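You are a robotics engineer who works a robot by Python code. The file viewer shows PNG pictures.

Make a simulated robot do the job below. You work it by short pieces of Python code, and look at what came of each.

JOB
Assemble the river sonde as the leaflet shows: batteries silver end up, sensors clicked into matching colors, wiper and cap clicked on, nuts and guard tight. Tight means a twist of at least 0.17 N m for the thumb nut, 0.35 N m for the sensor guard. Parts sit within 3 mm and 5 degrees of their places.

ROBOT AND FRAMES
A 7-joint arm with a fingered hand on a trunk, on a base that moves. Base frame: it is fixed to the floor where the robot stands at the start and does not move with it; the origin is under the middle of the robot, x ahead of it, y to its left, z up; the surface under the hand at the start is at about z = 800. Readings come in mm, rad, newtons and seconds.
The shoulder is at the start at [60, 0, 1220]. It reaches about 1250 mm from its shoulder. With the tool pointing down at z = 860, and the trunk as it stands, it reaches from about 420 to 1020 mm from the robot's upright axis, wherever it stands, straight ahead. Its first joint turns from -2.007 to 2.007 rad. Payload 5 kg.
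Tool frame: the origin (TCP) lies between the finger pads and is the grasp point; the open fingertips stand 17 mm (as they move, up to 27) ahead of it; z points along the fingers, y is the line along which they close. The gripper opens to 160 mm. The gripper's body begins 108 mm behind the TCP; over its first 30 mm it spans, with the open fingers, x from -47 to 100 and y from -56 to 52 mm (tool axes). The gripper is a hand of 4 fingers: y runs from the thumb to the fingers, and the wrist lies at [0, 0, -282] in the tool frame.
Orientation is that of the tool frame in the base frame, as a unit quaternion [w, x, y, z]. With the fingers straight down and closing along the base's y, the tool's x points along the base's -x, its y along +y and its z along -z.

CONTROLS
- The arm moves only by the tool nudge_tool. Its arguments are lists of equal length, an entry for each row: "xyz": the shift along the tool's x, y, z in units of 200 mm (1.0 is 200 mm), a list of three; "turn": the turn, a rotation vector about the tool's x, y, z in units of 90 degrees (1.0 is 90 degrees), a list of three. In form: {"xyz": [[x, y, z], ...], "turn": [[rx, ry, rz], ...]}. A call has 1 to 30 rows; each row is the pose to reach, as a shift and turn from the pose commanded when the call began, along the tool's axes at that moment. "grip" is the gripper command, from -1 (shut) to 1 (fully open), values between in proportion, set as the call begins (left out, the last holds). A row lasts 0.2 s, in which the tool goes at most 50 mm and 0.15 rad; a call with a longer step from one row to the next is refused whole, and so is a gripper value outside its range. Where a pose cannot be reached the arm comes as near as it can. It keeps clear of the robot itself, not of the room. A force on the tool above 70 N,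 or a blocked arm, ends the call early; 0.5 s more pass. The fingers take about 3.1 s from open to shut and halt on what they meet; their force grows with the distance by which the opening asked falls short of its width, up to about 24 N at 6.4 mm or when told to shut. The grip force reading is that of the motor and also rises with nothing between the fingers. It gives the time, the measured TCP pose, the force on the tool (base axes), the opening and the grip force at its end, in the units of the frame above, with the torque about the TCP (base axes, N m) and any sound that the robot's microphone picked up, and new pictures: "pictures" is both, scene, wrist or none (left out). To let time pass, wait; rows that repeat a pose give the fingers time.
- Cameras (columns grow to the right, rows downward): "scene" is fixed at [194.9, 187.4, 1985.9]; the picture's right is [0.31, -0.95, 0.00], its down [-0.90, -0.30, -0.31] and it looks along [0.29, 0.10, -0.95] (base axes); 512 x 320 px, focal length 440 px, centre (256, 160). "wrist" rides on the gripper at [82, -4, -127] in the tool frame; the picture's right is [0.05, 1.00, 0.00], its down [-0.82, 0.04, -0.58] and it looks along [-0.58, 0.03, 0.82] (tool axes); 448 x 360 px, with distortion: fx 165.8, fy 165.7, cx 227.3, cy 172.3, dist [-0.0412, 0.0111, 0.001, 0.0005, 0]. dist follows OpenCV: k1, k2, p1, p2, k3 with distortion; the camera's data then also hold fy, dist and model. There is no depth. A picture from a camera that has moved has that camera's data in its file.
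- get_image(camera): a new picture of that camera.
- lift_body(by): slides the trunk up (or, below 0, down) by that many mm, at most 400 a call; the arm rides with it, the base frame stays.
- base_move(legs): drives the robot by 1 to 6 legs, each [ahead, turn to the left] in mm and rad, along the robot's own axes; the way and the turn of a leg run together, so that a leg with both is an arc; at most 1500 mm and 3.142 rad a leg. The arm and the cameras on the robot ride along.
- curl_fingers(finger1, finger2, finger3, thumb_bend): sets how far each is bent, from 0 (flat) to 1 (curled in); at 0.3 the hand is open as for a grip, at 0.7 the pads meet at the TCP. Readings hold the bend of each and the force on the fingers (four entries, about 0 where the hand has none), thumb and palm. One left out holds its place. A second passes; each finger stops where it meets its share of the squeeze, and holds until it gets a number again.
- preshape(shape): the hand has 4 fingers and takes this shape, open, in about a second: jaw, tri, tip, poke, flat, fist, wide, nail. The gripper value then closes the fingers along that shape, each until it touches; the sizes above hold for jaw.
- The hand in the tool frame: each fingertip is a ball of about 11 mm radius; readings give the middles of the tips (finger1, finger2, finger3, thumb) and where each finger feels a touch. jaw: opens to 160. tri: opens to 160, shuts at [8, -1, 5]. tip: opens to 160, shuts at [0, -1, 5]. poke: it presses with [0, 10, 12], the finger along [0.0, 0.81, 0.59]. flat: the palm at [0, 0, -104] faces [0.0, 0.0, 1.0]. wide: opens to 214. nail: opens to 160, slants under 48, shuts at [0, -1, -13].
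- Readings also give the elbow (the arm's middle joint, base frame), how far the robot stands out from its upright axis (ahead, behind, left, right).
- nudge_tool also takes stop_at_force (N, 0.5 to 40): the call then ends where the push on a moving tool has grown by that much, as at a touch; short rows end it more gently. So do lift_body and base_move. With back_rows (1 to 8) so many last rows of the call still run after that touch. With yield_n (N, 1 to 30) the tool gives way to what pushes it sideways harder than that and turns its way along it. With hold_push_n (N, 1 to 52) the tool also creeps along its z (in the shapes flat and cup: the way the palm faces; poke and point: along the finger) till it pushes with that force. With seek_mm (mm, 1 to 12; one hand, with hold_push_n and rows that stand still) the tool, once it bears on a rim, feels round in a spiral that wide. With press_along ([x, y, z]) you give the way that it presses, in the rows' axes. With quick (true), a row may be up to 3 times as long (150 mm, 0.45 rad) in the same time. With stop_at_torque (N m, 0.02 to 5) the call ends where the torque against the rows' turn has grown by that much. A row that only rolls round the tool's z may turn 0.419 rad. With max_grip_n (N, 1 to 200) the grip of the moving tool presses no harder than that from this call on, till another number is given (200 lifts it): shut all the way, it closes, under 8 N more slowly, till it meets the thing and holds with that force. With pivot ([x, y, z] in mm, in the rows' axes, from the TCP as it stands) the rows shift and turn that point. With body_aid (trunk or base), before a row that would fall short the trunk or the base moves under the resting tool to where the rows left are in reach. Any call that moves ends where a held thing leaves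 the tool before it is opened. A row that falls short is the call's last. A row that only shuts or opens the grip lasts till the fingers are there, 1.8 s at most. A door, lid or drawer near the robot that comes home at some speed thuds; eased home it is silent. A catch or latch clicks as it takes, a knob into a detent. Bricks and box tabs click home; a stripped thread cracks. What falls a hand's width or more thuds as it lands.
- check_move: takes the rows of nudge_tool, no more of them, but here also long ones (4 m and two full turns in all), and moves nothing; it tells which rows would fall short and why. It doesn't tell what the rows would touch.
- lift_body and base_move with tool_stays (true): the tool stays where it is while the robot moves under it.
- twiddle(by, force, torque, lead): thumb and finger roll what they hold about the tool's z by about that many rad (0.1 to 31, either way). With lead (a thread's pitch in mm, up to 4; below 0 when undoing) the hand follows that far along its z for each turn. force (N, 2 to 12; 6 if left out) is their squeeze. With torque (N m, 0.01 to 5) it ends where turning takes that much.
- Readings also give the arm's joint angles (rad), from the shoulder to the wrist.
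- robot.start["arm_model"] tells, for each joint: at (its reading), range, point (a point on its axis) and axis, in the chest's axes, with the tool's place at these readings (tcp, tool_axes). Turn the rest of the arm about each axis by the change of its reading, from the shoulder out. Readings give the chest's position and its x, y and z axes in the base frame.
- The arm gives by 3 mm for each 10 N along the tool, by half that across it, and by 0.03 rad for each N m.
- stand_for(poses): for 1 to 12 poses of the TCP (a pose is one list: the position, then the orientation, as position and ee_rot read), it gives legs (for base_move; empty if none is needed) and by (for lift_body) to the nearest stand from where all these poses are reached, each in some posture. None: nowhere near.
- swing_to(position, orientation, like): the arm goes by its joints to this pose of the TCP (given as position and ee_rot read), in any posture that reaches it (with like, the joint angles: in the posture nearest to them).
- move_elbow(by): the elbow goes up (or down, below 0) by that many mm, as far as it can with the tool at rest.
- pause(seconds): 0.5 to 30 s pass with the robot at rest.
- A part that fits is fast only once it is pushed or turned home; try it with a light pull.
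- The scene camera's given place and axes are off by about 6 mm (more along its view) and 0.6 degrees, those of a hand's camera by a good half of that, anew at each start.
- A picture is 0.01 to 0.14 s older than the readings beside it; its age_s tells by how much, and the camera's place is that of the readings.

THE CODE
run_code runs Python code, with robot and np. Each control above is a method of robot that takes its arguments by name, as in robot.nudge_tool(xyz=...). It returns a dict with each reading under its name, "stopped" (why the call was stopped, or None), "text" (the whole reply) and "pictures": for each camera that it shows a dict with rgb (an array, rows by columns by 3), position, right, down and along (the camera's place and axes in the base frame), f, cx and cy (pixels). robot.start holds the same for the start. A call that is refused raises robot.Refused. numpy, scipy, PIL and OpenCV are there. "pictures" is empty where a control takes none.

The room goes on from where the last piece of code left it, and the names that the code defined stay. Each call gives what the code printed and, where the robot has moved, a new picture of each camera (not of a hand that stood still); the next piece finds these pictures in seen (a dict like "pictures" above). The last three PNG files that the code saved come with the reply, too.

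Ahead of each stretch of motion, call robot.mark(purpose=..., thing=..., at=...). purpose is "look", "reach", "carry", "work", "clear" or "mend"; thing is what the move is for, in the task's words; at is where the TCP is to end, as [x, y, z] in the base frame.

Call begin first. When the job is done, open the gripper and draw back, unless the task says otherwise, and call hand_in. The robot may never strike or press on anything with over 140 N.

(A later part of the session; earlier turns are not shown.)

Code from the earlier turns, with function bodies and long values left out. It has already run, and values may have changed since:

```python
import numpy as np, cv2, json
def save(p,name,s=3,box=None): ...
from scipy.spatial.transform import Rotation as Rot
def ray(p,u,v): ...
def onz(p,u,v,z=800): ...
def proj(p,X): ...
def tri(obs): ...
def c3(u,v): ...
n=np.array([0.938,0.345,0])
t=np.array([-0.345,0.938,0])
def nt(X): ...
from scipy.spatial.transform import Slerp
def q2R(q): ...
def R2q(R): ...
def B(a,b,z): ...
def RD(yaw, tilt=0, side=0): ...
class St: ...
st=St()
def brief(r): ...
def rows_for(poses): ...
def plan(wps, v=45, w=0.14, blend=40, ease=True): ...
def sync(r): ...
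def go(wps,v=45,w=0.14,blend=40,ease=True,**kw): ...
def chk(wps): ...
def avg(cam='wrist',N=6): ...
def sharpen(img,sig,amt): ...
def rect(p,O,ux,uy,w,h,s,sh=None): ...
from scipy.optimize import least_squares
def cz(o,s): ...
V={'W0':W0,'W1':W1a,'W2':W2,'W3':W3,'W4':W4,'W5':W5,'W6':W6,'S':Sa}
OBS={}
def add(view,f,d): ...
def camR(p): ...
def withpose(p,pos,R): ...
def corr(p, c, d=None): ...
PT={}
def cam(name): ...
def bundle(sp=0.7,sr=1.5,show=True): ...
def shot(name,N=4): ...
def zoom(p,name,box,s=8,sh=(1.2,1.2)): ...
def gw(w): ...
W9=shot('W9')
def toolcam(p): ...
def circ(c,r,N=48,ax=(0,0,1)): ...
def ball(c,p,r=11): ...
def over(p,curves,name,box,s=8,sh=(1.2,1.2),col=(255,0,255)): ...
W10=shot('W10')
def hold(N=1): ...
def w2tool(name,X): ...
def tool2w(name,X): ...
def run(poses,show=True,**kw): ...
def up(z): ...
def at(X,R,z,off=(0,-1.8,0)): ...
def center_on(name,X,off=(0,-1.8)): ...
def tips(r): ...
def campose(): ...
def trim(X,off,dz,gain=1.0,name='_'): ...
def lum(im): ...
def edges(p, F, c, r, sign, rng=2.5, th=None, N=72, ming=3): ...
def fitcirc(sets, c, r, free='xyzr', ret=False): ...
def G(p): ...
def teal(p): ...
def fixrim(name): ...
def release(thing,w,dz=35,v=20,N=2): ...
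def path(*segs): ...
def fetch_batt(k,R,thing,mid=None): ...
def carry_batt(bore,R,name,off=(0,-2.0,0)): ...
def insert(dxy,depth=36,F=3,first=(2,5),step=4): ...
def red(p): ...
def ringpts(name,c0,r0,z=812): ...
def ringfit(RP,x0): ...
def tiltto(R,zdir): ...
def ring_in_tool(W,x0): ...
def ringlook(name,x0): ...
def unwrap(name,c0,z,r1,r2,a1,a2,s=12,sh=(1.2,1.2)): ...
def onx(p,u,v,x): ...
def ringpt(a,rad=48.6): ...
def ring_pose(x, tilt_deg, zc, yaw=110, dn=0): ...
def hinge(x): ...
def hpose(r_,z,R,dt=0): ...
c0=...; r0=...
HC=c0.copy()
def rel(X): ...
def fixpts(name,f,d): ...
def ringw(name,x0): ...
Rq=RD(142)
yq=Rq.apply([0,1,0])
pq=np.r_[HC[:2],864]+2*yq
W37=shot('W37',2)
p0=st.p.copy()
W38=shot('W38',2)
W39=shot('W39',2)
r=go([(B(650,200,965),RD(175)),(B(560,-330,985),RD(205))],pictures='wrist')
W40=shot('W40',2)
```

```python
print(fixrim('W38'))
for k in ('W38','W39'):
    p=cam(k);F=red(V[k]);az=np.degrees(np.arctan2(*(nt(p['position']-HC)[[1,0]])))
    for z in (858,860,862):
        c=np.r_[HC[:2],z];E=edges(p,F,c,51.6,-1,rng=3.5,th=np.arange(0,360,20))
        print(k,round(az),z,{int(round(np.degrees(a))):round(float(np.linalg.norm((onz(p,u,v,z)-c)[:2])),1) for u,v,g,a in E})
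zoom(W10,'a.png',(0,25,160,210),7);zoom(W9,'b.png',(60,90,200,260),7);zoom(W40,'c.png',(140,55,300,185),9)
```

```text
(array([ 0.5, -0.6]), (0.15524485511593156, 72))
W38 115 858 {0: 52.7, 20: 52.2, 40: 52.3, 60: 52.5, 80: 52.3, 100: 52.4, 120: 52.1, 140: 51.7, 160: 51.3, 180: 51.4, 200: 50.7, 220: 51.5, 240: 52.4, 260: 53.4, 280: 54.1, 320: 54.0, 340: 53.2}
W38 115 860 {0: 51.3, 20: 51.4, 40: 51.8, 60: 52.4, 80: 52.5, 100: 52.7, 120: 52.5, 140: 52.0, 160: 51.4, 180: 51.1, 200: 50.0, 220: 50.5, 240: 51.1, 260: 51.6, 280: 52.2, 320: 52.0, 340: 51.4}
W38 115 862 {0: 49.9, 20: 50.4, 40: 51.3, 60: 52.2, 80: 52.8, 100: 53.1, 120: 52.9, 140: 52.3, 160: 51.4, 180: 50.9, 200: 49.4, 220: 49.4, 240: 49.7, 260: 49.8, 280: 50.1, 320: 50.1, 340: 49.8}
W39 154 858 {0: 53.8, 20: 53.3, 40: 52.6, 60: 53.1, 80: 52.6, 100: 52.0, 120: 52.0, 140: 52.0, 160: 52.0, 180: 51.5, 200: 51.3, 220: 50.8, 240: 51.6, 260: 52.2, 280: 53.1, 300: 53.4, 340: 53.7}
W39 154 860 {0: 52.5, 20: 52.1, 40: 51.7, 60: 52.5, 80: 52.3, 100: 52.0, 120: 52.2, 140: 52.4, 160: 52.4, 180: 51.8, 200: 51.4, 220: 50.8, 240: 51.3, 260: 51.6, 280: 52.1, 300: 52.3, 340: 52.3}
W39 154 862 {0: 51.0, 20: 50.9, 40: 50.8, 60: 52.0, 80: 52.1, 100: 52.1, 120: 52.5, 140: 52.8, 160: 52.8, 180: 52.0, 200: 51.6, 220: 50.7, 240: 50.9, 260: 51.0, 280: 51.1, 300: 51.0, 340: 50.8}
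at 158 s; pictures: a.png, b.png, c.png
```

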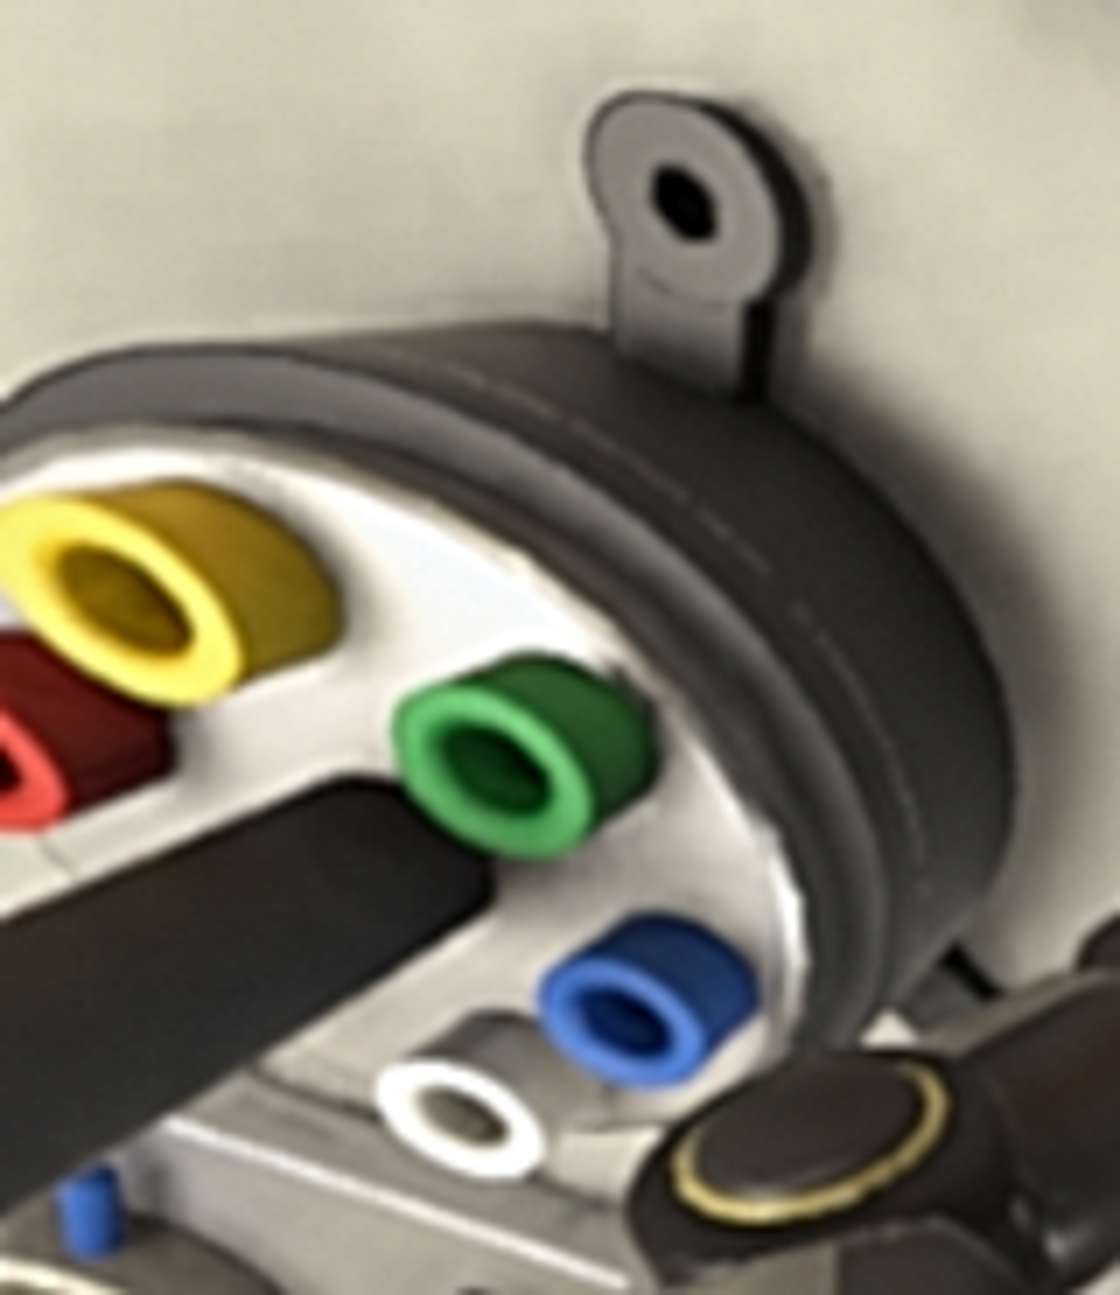

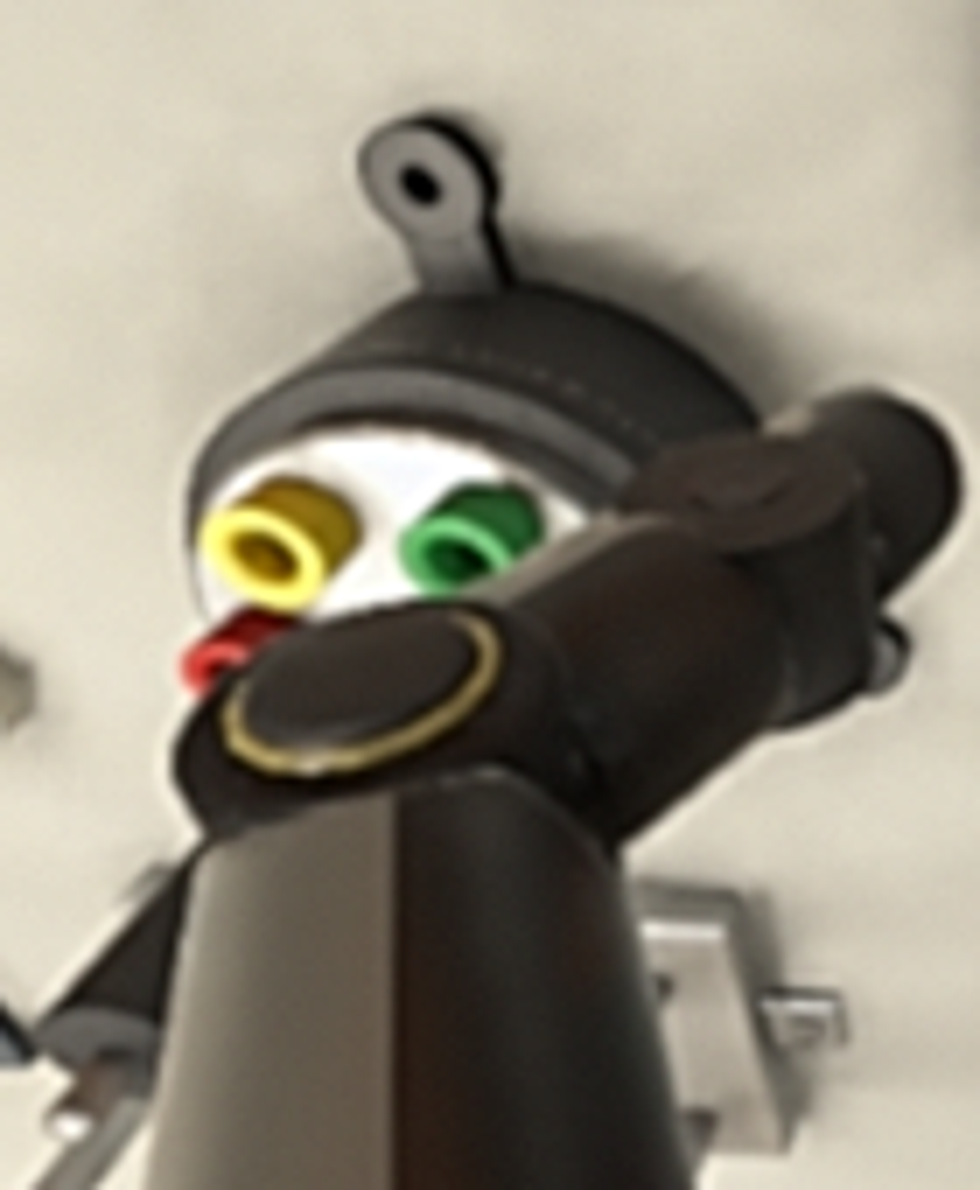

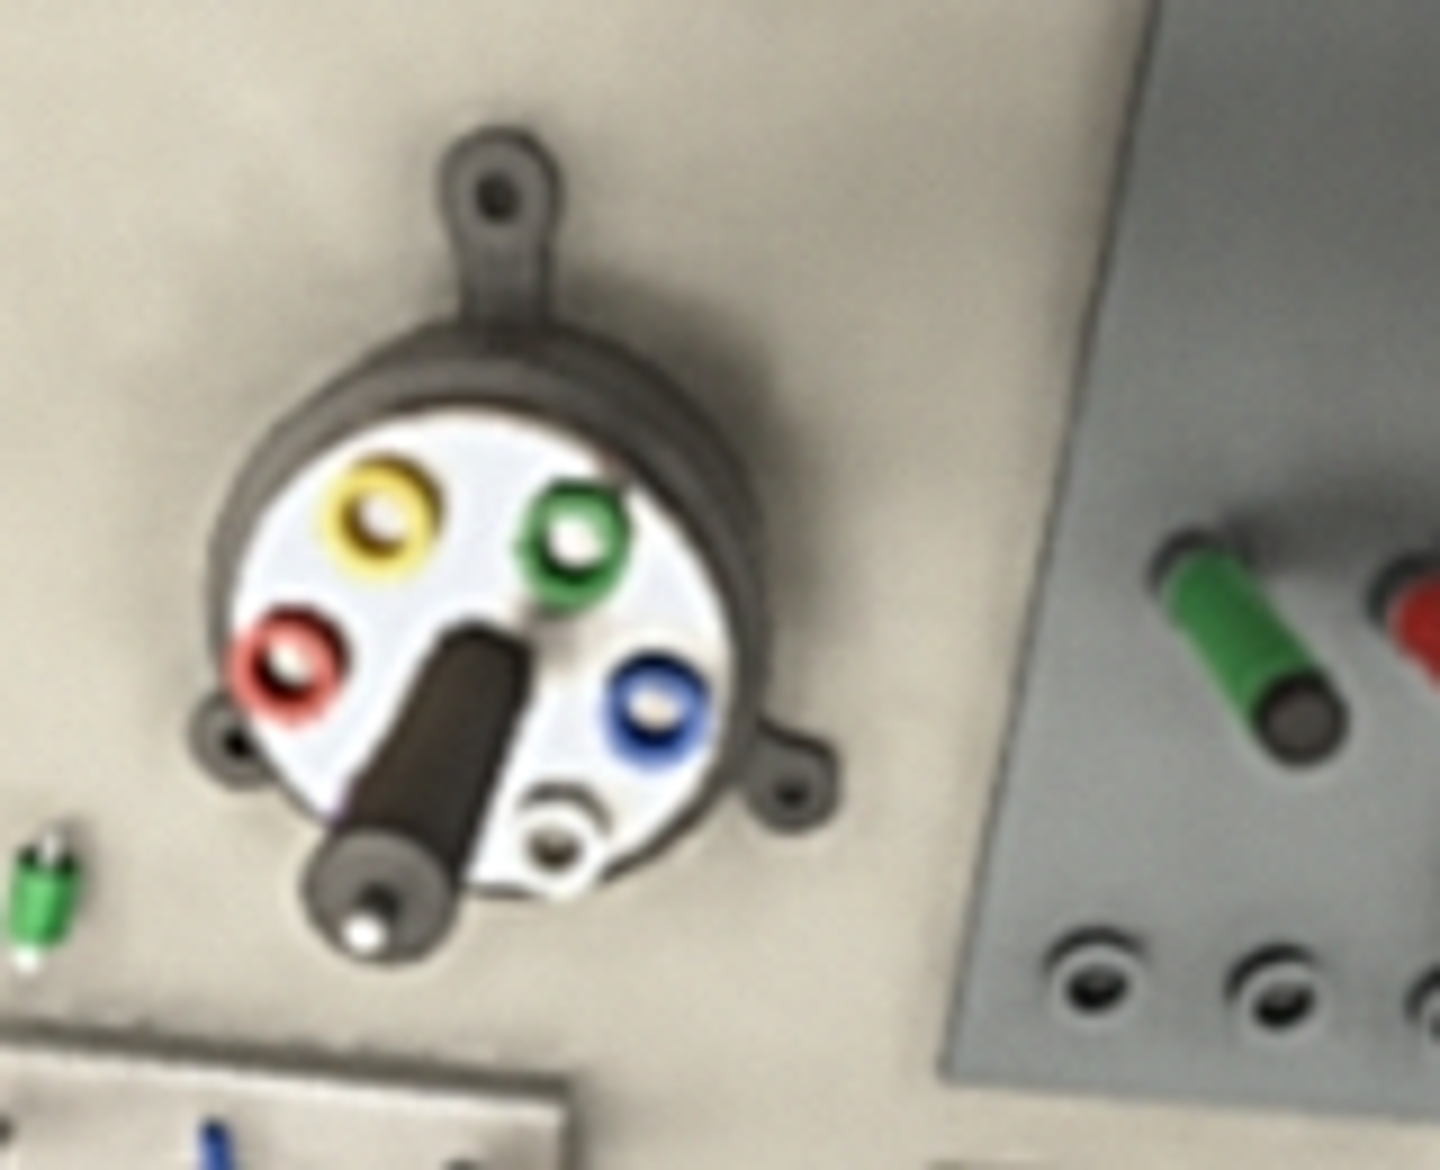

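```python
add('W40',cz((140,55),9),dict(eN=(497,197),eFP=(793,791),eFM=(238,742),pyel=(378,526),pgrn=(570,550),pred=(286,672),pblu=(654,716),pwht=(553,845),post=(383,895),pin=(363,933),grn=(1301,721)))
add('W10',cz((0,25),7),dict(eN=(684,203),pyel=(121,597),pgrn=(494,768),pblu=(620,1021),pwht=(462,1119)))
add('W10',cz((120,80),6),dict(org=(630,510),grn=(532,876),B4=(340,975),red=(803,972)))
add('W9',cz((60,90),7),dict(pin=(68,1124)))
add('W0',cz((0,100),6),dict(post=(600,213),pin=(575,232)))
add('S',cz((230,130),7),dict(post=(1497,155)))
for k in ('pwht',): OBS.pop(('W0',k),None)
bundle(sp=0.9)
for k in ('eN','eFP','eFM','pyel','pgrn','pblu','pwht','ppur','pred','post','pin','grn','red'): print(k,nt(PT[k]))
def wht(p): return p['rgb'].astype(float).mean(2)
c0=np.r_[PT['post'][:2],853];r0=42
for it in range(3):
    sets=[(cam(k),edges(cam(k),wht(V[k]),c0,r0,-1,rng=3,ming=15)) for k in ('W40','W0','W9','W8','W10')]
    c0,r0,e,N=fitcirc(sets,c0,r0);print('face',nt(c0),r0,e,N)
FACE=(c0,r0)
over(cam('W10'),[circ(*FACE),circ(np.r_[c0[:2],801],51.5),circ(np.r_[c0[:2],840],51.5),circ(PT['pgrn'],5),circ(PT['pgrn'],9),circ(np.r_[PT['pgrn'][:2],c0[2]],9),circ(PT['eN'],3),circ(PT['eN'],10)],'a.png',(0,25,160,210),7)
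```

```text
S rms 0.20 [('pwht', [0.9, -0.4])] None
W0 rms 0.26 [('cNM', [0.2, 0.7])] [ 0.4 -0.2  0.3 -0.5  0.4 -1. ]
W1 rms 0.11 [] [-0.2  0.6  0.8  1.   0.9 -0.5]
W10 rms 0.34 [('B4', [-0.2, 0.8]), ('pblu', [1.0, -0.1])] [-1.3 -0.1  0.2  0.1  0.1 -0.4]
W11 rms 0.04 [] [-0.3 -0.  -0.2 -0.   0.2  0. ]
W13 rms 0.13 [] [ 0.1  0.   0.2 -0.4 -0.7  0.5]
W14 rms 0.15 [] [-0.8 -0.1 -0.3 -0.   0.2 -0.6]
W15 rms 0.10 [] [ 0.5 -0.2 -0.6  0.1 -0.1 -0.3]
W16 rms 0.09 [] [ 0.6 -0.3  0.   0.  -0.4  0.2]
W19 rms 0.21 [] [-0.7  0.4 -0.7  0.8 -0.5 -0.2]
W3 rms 0.38 [('hFP', [0.7, -0.3]), ('sFP', [-0.9, -0.1])] [ 0.6 -0.1 -0.  -0.  -0.6  0.4]
W33 rms 0.23 [] [-0.2  0.1  0.8  0.6  0.1  1.7]
W34 rms 0.20 [] [ 0.4 -0.7 -0.8  0.4 -0.1  0.5]
W4 rms 0.20 [] [ 0.7  0.3 -0.1 -1.   0.3 -1.7]
W40 rms 0.22 [] [ 0.2  0.5  1.2  1.5 -0.1 -1.2]
W5 rms 0.21 [] [-0.1 -0.4 -0.2  0.5  0.3  0.8]
W6 rms 0.36 [('qFM', [1.3, -0.2]), ('sFM', [-0.4, 0.9]), ('stL', [-0.9, 0.4])] [-1.3 -0.2  0.2 -1.2 -0.1 -0.3]
W7 rms 0.16 [('yel', [-0.2, 0.6])] [ 0.2 -0.3 -1.2  0.2 -1.1 -0. ]
W8 rms 0.29 [('barR', [1.5, -0.0])] [0.6 0.2 0.5 0.4 1.8 1.4]
W9 rms 0.20 [] [ 0.7  0.4 -0.3  0.4  0.3  0.4]
cw [ 1.6  2.   1.9  0.6 -0.9  0.2] [0.4 1.3 1.7 1.3 0.9 1.1] cs [-3.2  2.2 -7.2 -4.1  4.1  4.3]
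eN [ 512.  -385.1  810.4]
eFP [ 620.6 -318.2  809. ]
Traceback (most recent call last):
  File "code69", line 10, in <module>
    for k in ('eN','eFP','eFM','pyel','pgrn','pblu','pwht','ppur','pred','post','pin','grn','red'): print(k,nt(PT[k]))
                                                                                                               ~~^^^
KeyError: 'eFM'
at 158 s; pictures: none, as the robot has not moved
```

```python
PT['eFM']=onz(cam('W40'),*OBS[('W40','eFM')],809.7)
for k in ('eN','eFP','eFM','pyel','pgrn','pblu','pwht','ppur','pred','post','pin','grn','red'): print(k,nt(PT[k]))
def wht(p): return p['rgb'].astype(float).mean(2)
c0=np.r_[PT['post'][:2],853];r0=42
for it in range(3):
    sets=[(cam(k),edges(cam(k),wht(V[k]),c0,r0,-1,rng=3,ming=15)) for k in ('W40','W0','W9','W8','W10')]
    c0,r0,e,N=fitcirc(sets,c0,r0);print('face',nt(c0),r0,e,N)
FACE=(c0,r0)
for k in ('eN','eFP','eFM','pyel','pgrn','pblu','pwht','ppur','pred'):
    d=nt(PT[k]-c0);print(k,round(np.hypot(*d[:2]),1),round(np.degrees(np.arctan2(d[1],d[0]))%360,1))
for k in ('sN','sFP','sFM','qN','qFP','qFM'):
    d=nt(PT[k]-HC);print(k,round(np.hypot(*d[:2]),1),round(np.degrees(np.arctan2(d[1],d[0]))%360,1))
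over(cam('W10'),[circ(*FACE),circ(np.r_[c0[:2],803],51.5),circ(np.r_[c0[:2],845],51.5),circ(PT['pgrn'],5),circ(PT['pgrn'],9),circ(np.r_[PT['pgrn'][:2],c0[2]],9),circ(PT['eN'],3),circ(PT['eN'],10)],'a.png',(0,25,160,210),7)
```

```text
eN [ 512.  -385.1  810.4]
eFP [ 620.6 -318.2  809. ]
eFM [ 623.8 -439.4  809.7]
pyel [ 555.6 -395.6  864.7]
pgrn [ 556.3 -364.4  863.6]
pblu [ 583.9 -348.2  864. ]
pwht [ 610.5 -363.9  865.5]
ppur [ 610.2 -391.7  867.9]
pred [ 582.9 -412.   864.8]
post [ 584.1 -380.2  935. ]
pin [ 584.6 -380.9  944.2]
grn [ 560.8 -244.7  890.3]
red [ 559.9 -198.9  890. ]
face [ 584.1 -380.2  851.7] 44.163414333421635 0.495329820505944 219
face [ 584.1 -380.2  851.5] 44.24941775001176 0.5674129876477068 227
face [ 584.1 -380.1  851.5] 44.243407627783014 0.5770237310053048 227
eN 72.2 183.9
eFP 71.9 59.5
eFM 71.3 303.8
pyel 32.4 208.4
pgrn 31.9 150.4
pblu 31.9 90.3
pwht 31.0 31.6
ppur 28.5 336.1
pred 31.9 267.8
sN 71.8 184.5
sFP 71.5 59.6
sFM 72.2 304.3
qN 71.8 184.5
qFP 72.4 59.5
qFM 70.9 305.1
at 158 s; pictures: a.png
```

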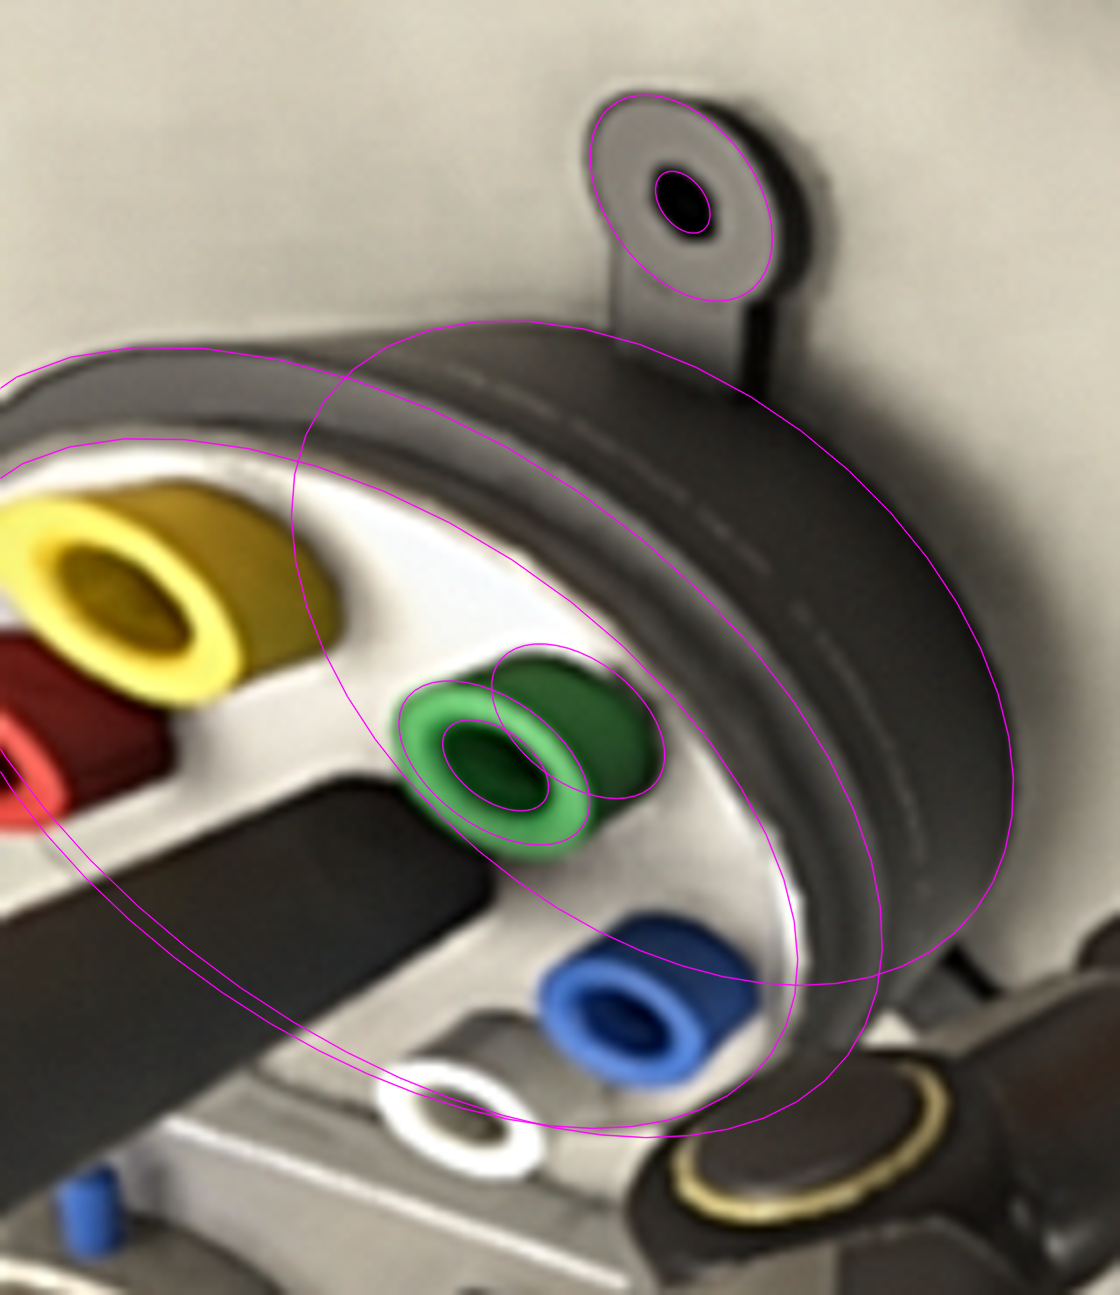

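```python
HD=np.r_[FACE[0][:2],803.]
Rj=RD(212)
pg=at(HD,Rj,845.5,(0,-1.0,0))
robot.mark(purpose='reach',thing='sensor head',at=pg.tolist())
r=run(path(([(pg+[0,0,100],Rj),(pg+[0,0,14],Rj)],dict(v=25,blend=25)),([(pg,Rj)],dict(v=5,ease=False))),grip=gw(126),pictures='wrist');tips(r)
W41=shot('W41',3);c=cam('W41');print(np.array(r['position'])-st.p,w2tool('W41',FACE[0]))
over(c,[circ(*FACE),circ(PT['eN'],3.3),circ(PT['eN'],10)]+[circ(PT[k],5.3) for k in ('pyel','pgrn','pblu','pred','pwht')],'a.png',(110,50,340,300),5)
```

```text
t 160.9 pos [680.0, -152.8, 843.6] yaw -147.8 z [0.001, 0.002, -1.0] F [-0.4, 0.5, 0.1] T [0.01, 0.0, -0.02] w 127.1 g 0.1 stop None
tips [[30.4, 73.1, 7.1], [-0.7, 73.5, 6.3], [-29.7, 74.1, 7.5], [0.1, -75.8, 4.6]] touch None ff [0.0, 0.1, 0.1, 0.1, 0.0, 0.1]
[ 0.7  1.6 -1.9] [ 0.1 -0.8 -8.1]
at 161 s; pictures: scene, wrist, a.png
```

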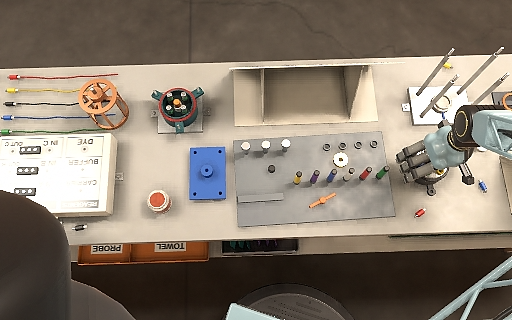

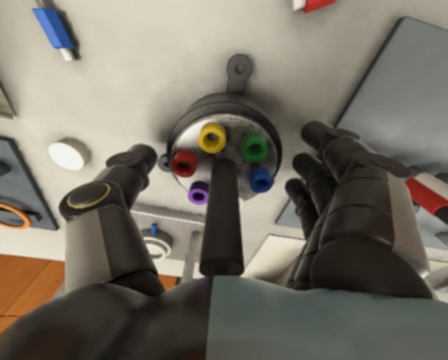

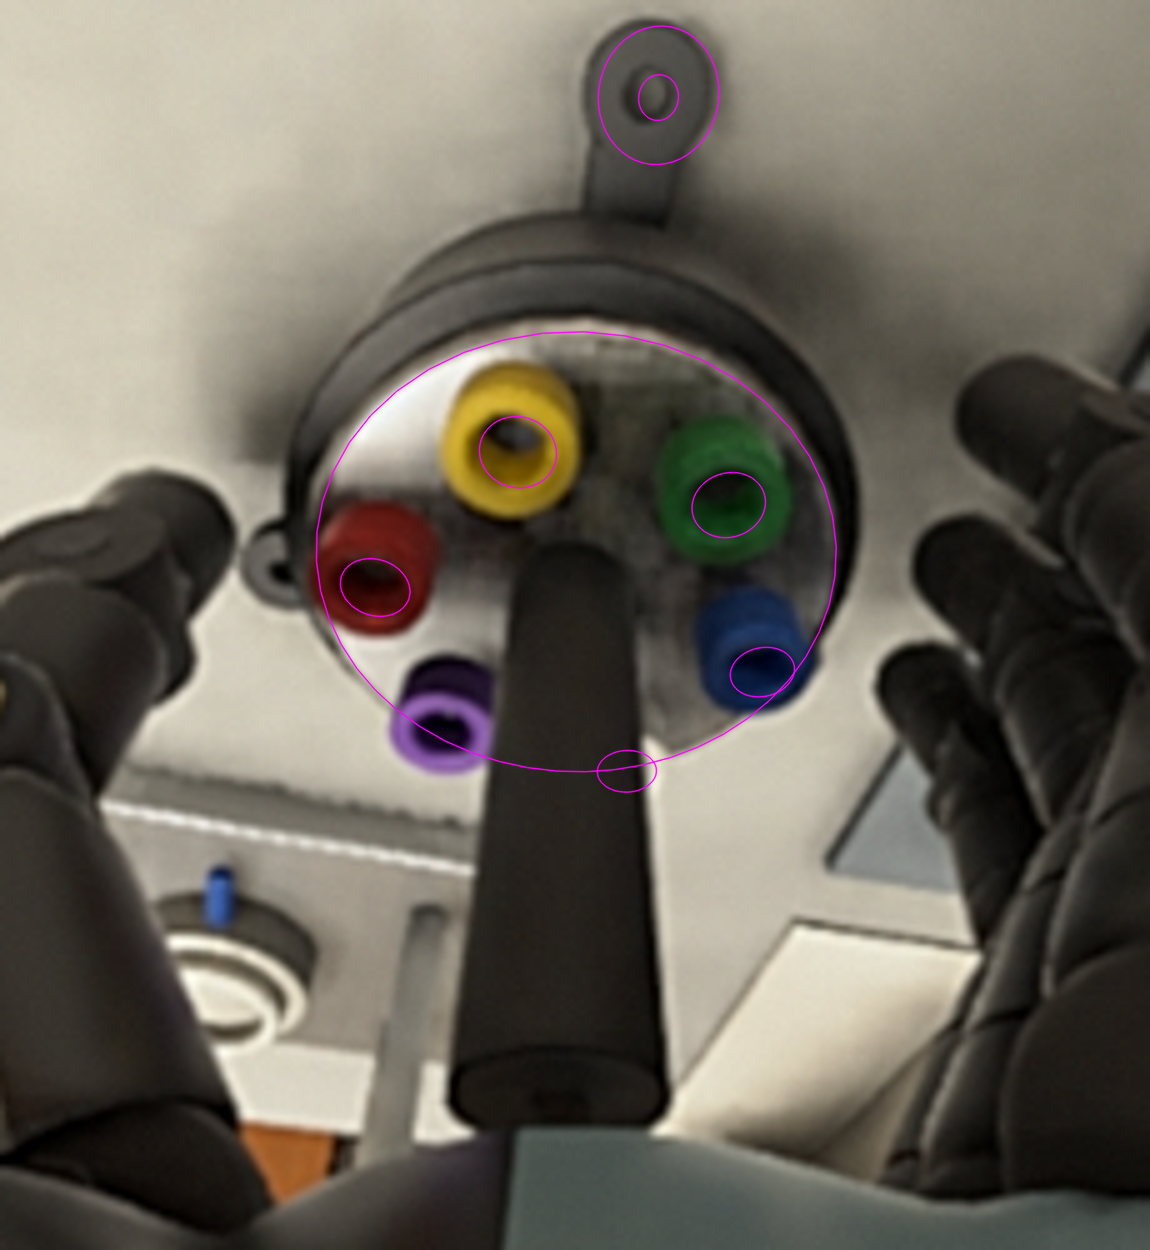

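```python
add('W41',cz((110,50),5),dict(eN=(650,93),pyel=(511,449),pgrn=(724,501),pblu=(760,670),pred=(371,585),ppur=(443,731),stR=(795,923)))
r=run(hold(2),grip=-1,max_grip_n=18);tips(r)
robot.mark(purpose='carry',thing='sensor head',at=np.r_[HC[:2],901].tolist())
r=go([(st.p+[0,0,25],None)],v=9,pictures='wrist');tips(r)
W42=shot('W42',3);zoom(W42,'a.png',(140,45,310,230),7)
```

```text
t 163.2 pos [679.8, -152.8, 843.8] yaw -147.8 z [0.002, 0.001, -1.0] F [0.5, -0.1, 1.1] T [0.0, -0.03, 0.02] w 91.0 g 16.1 stop None
tips [[29.9, 51.1, 5.9], [0.3, 60.3, 5.7], [-30.3, 50.2, 6.1], [-0.2, -65.2, 3.7]] touch [[27.2, 42.4, 6.0], None, [-25.9, 41.3, 5.7], [-0.3, -53.5, 3.3]] ff [0.5, 0.1, 0.6, 0.0, 1.9, 0.0]
t 164.3 pos [679.2, -152.5, 868.8] yaw -147.8 z [0.002, 0.001, -1.0] F [-0.1, 0.3, -3.7] T [0.0, 0.0, 0.0] w 88.9 g 18.0 stop None
tips [[29.9, 51.1, 5.9], [0.1, 57.7, 6.2], [-30.3, 50.2, 6.1], [0.3, -62.2, 3.7]] touch [[27.5, 42.7, 5.7], [-0.5, 50.2, 7.0], [-26.7, 42.7, 6.1], [-0.4, -51.7, 3.5]] ff [6.8, 6.0, 6.1, 0.0, 18.8, 0.0]
at 164 s; pictures: scene, wrist, a.png
```

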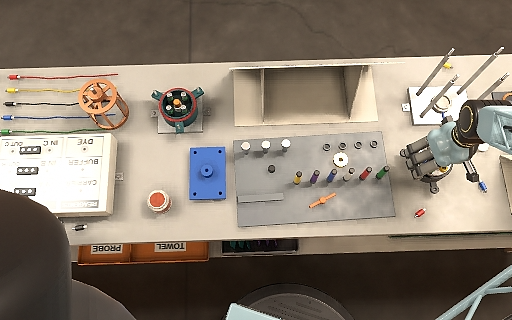

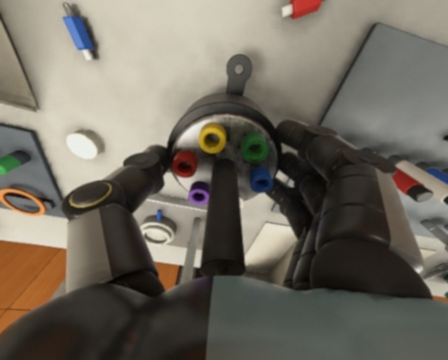

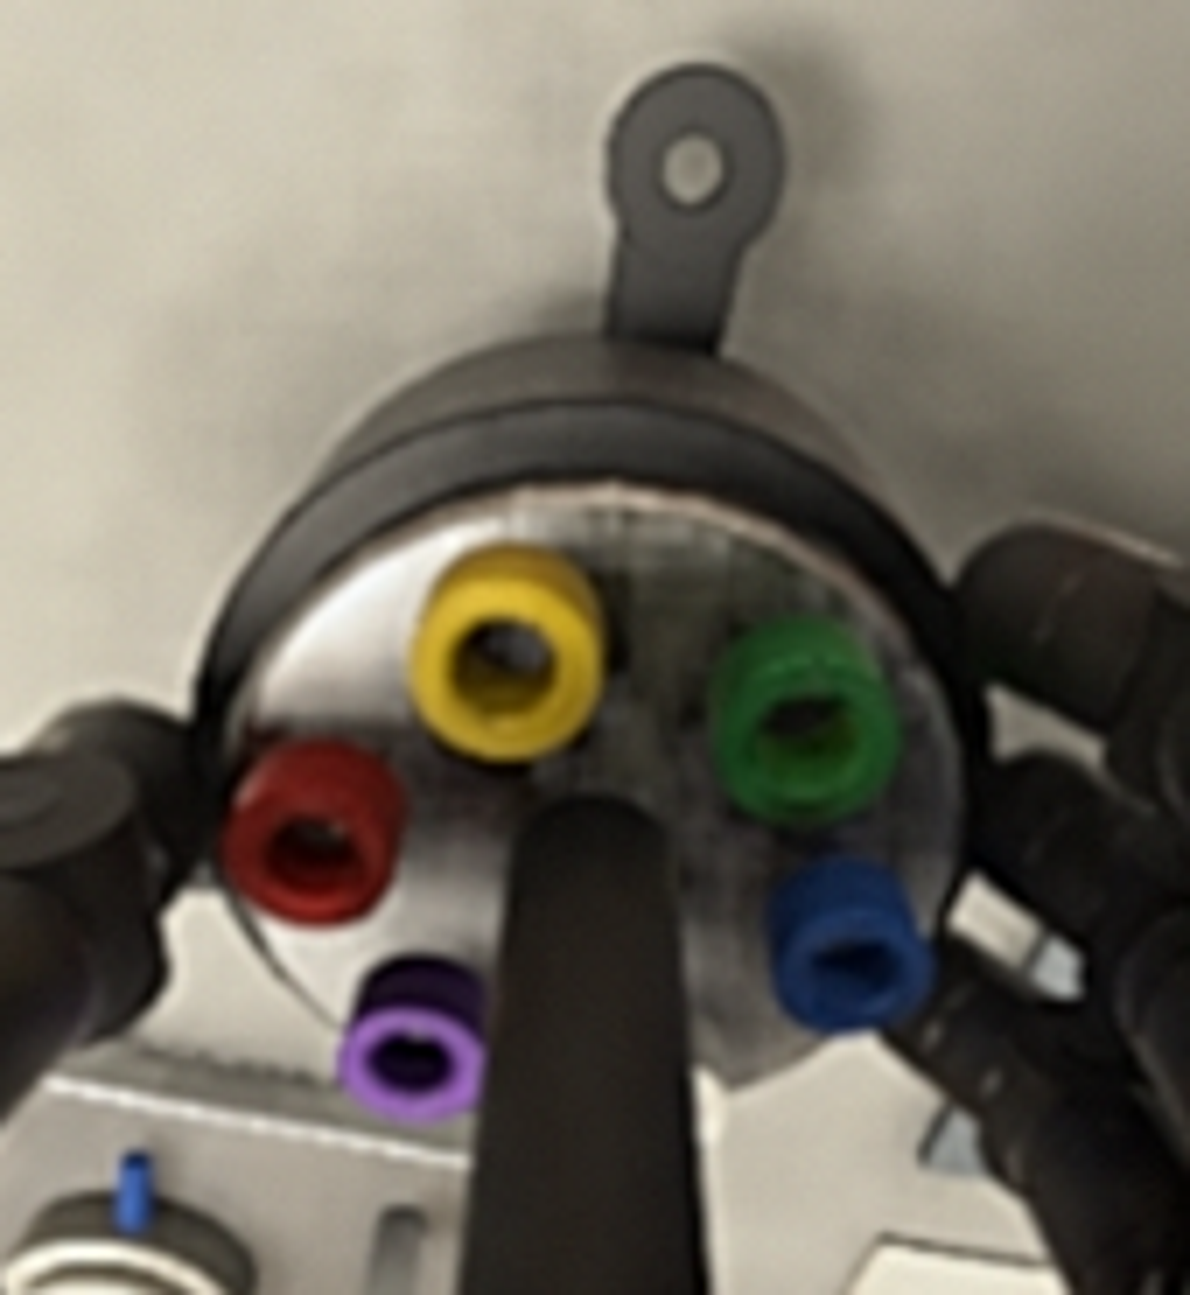

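```python
bundle(sp=0.9,show=False)
ports=('pwht','pblu','pgrn','pyel','pred','ppur')
HD=np.r_[np.mean([PT[k][:2] for k in ports],0),803];print(nt(HD))
HD[:2]=(HD[:2]+np.mean([PT[k][:2] for k in ('post','pin')],0)+FACE[0][:2])/3;print(nt(HD))
for k in ('eN','eFP')+ports:
    d=nt(PT[k]-HD);print(k,round(np.hypot(*d[:2]),1),round(np.degrees(np.arctan2(d[1],d[0]))%360,1),round(d[2],1))
def pol(r_,a,z): return r_*(np.cos(np.radians(a))*n+np.sin(np.radians(a))*t)+[0,0,z]
# head model, in the orientation it has when seated (ears at the studs' angles); z from its bottom
HM={k:pol(32,30+60*i,61.3) for i,k in enumerate(ports)}
HM.update(eN=pol(72,184.5,6.7),eFP=pol(72,59.6,6.7),eFM=pol(72,304.4,6.7),post=pol(0,0,132),pin=pol(0,0,141))
def pnp(c,f,d,M,p0,R0,sr=.02):
    uv=np.array([f(*p) for p in d.values()]);X=np.array([M[k] for k in d])
    def res(y): return np.r_[((proj(c,(Rot.from_rotvec(y[3:])*R0).apply(X)+p0+y[:3])-uv)/.3).ravel(),y[:3]/3,y[3:]/sr]
    s=least_squares(res,np.zeros(6));print('pnp',s.x[:3],np.degrees(s.x[3:]).round(2).tolist(),(s.fun[:-6]*.3).round(1));return p0+s.x[:3],Rot.from_rotvec(s.x[3:])*R0
Rt41=camR(toolcam(W41))*camR(cam('W41')).inv()
hp0=w2tool('W41',HD);hR0=Rt41*Rot.from_euler('z',-.4,degrees=True);print(hp0)
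hp,hR=pnp(toolcam(W42),cz((140,45),7),dict(eN=(694,170),pyel=(503,672),pgrn=(806,742),pblu=(855,975),pred=(311,858),ppur=(412,1062)),HM,hp0,hR0,.01)
print(hp)
Rpl=hR.inv();print(Rpl.apply([0,0,1]).round(4).tolist(),np.degrees(np.arctan2(*Rpl.apply([1,0,0])[[1,0]])))
```

```text
[ 583.6 -380.3  803. ]
[ 584.  -380.4  803. ]
eN 72.0 184.3 6.4
eFP 72.0 59.4 5.7
pwht 31.2 31.6 62.3
pblu 32.1 90.3 61.0
pgrn 31.9 150.3 60.4
pyel 32.3 208.8 61.4
pred 31.8 268.1 61.7
ppur 32.3 329.8 60.2
[ 0.7 -1.5 40.5]
pnp [-0.4 -0.2  0.7] [0.32, 0.1, -0.42] [ 0.4  0.  -0.1 -0.3  0.   0.  -0.5 -0.3 -0.1  0.4  0.3  0.3]
[ 0.3 -1.7 41.2]
[-0.0002, 0.0074, -1.0] -147.86901041586995
at 164 s; pictures: none, as the robot has not moved
```

```python
Rpl=Slerp([0,1],Rot.concatenate([RD(212.3),hR.inv()]))(.5)
ph=np.r_[HC[:2],883]-Rpl.apply(hp)
r=run(path(([(up(962),None),(B(650,190,965),Rpl),(ph+[0,0,38],Rpl),(ph+[0,0,12],Rpl)],dict(v=38,blend=30)),([(ph,Rpl)],dict(v=4,ease=False))),pictures='both');tips(r)
W43=shot('W43',3);c=cam('W43');print(np.array(r['position'])-st.p,w2tool('W43',np.r_[HC[:2],883]))
over(c,[PT[k] for k in ('sN','qN','cNM','cNP','hFP','hFM','stL')],'a.png',(60,0,310,190),6)
zoom(W43,'b.png',(205,35,275,115),14)
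```

```text
t 170.6 pos [623.7, 563.6, 924.0] yaw -147.8 z [0.004, 0.007, -1.0] F [0.2, -0.4, -3.8] T [0.01, 0.0, -0.01] w 88.8 g 18.3 stop None
tips [[30.6, 49.8, 5.8], [0.1, 57.7, 6.2], [-30.3, 50.2, 6.1], [0.3, -62.2, 3.7]] touch [[27.2, 43.7, 5.5], [0.1, 50.3, 6.5], [-27.1, 43.1, 6.6], [-0.8, -51.7, 3.7]] ff [6.9, 5.9, 6.5, 0.1, 18.8, 0.0]
[-0.2  0.7 -0.2] [ 0.6 -2.  40.7]
at 171 s; pictures: scene, wrist, a.png, b.png
```

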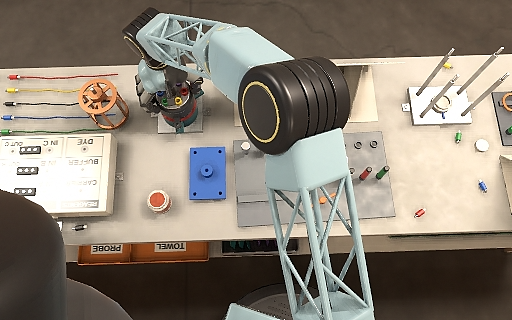

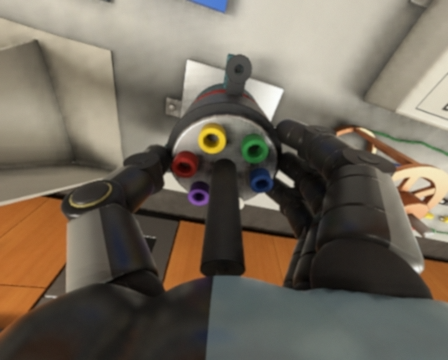

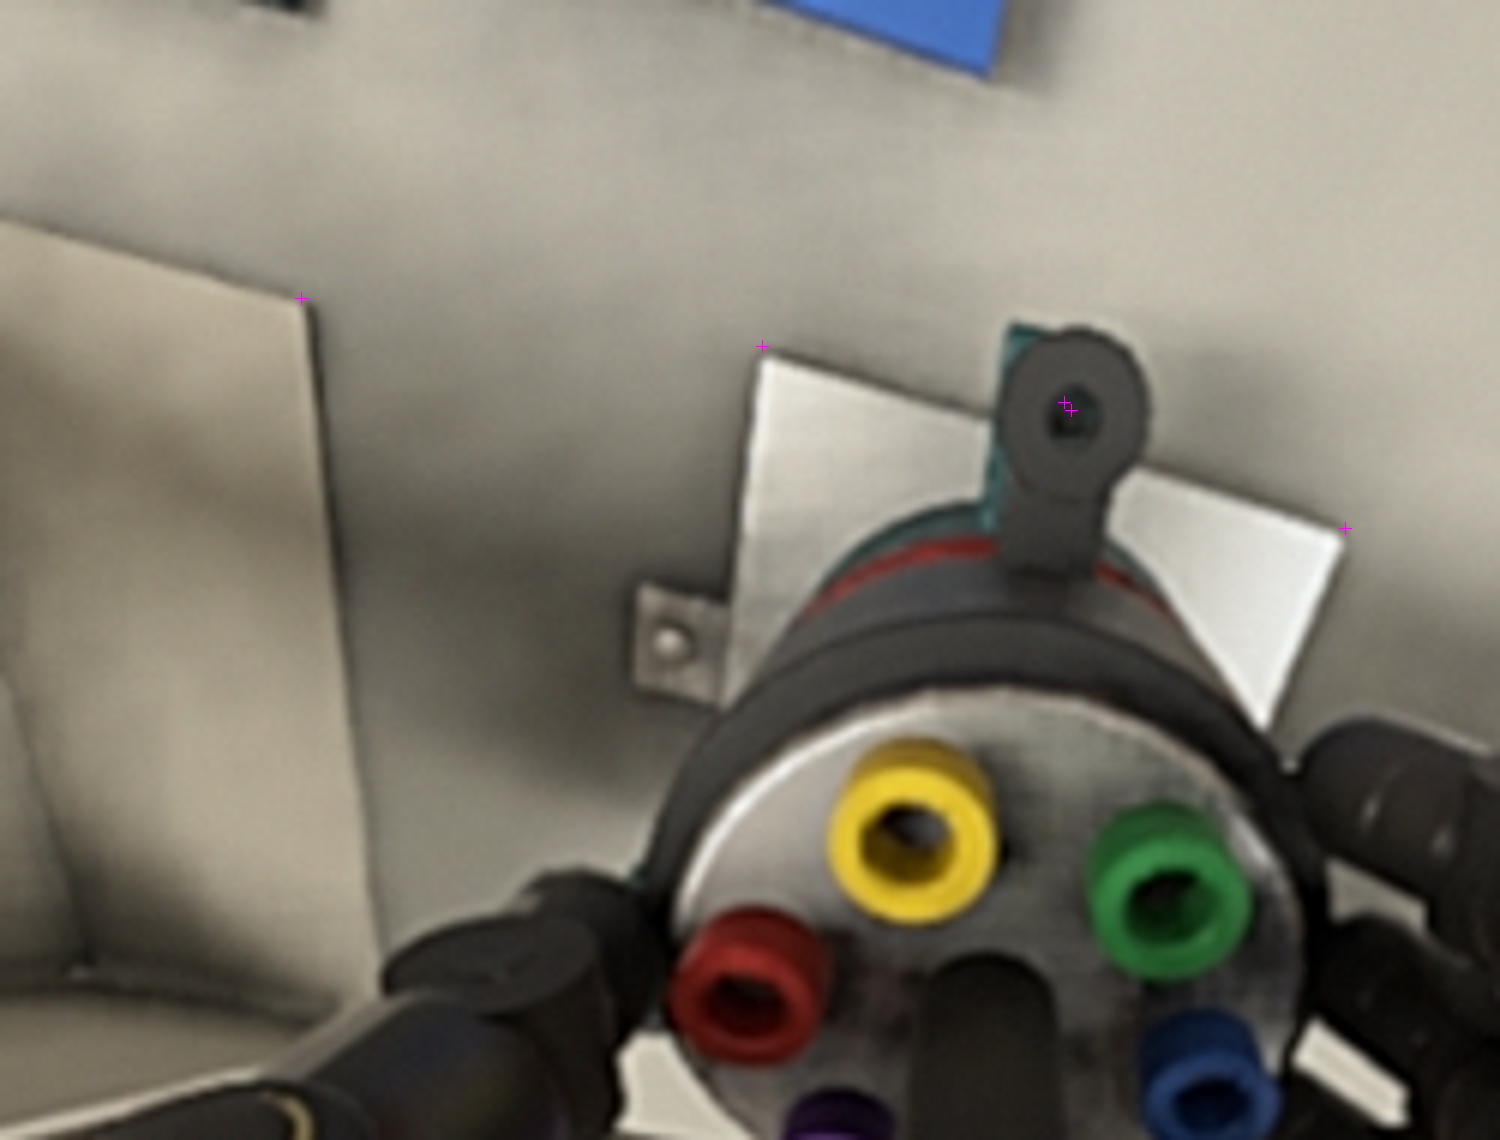

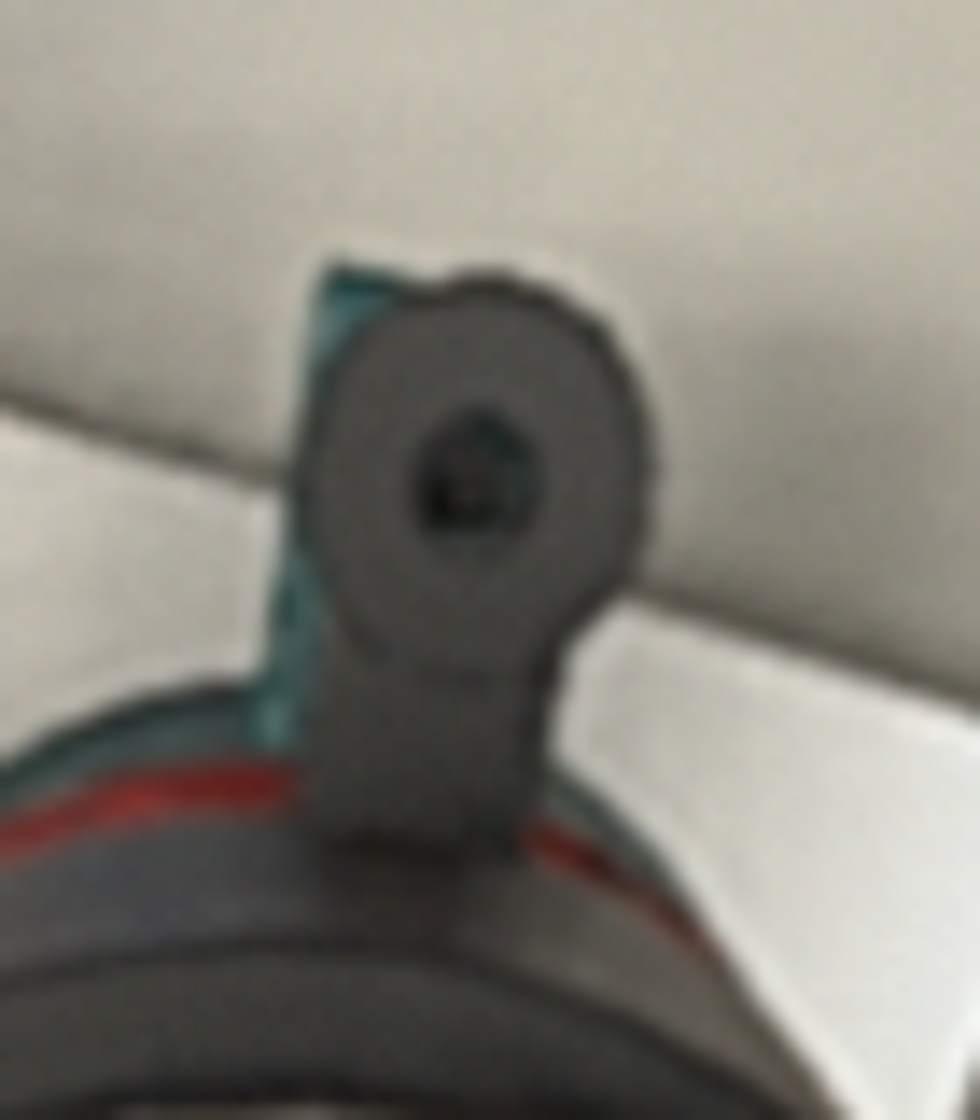

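```python
fixpts('W43',cz((60,0),6),dict(cNM=(763,355),cNP=(1346,537),stL=(307,301)))
hp2,hR2=pnp(toolcam(W43),cz((60,0),6),dict(eN=(1075,412),pyel=(910,846),pgrn=(1171,905),pblu=(1211,1104),pred=(746,1005)),HM,hp,hR,.005)
for a,b in (('eN','sN'),('eFP','sFP'),('eFM','sFM')):
    print(a,w2tool('W43',PT[b])-(hp2+hR2.apply(HM[a]-[0,0,6.7])))
print(w2tool('W43',np.r_[HC[:2],883])-hp2)
```

```text
fix [-0.7 -0.8  0.1 -1.   0.2  1.6] [ 0.3 -0.3 -0.1 -0.3 -0.3  0.5]
pnp [ 0.4 -0.  -0.1] [0.04, 0.18, -0.11] [ 0.2  0.1 -0.  -0.4 -0.   0.  -0.1 -0.2 -0.1  0.4]
eN [-1.4  0.3  4.7]
eFP [-1.2 -0.4  4.3]
eFM [-0.9 -0.3  4.1]
[-1.3  0.1 -0.4]
at 171 s; pictures: none, as the robot has not moved
```

```python
r=insert((-1.0,0.0),depth=27,F=7,first=(2,4,6,8),step=2.5)
W44=shot('W44',2);zoom(W44,'a.png',(140,35,310,215),6)
```

```text
t 173.7 pos [626.2, 562.4, 902.1] yaw -148.1 z [0.0, 0.006, -1.0] F [-1.3, -1.3, -0.8] T [0.02, 0.03, -0.01] w 88.5 g 18.4 stop stopped in row 12: the force on the tool changed by as much as was asked; the commanded pose now lies on the row's line, as far along as the tool got
tips [[30.6, 49.8, 5.8], [0.1, 57.7, 6.2], [-30.3, 50.2, 6.1], [0.3, -62.2, 3.7]] touch [[26.9, 43.2, 6.5], [0.0, 50.8, 7.2], [-26.8, 43.2, 6.8], [-0.1, -52.6, 4.0]] ff [7.1, 6.1, 6.6, 0.1, 19.8, 0.1]
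at 174 s; pictures: scene, wrist, a.png
```

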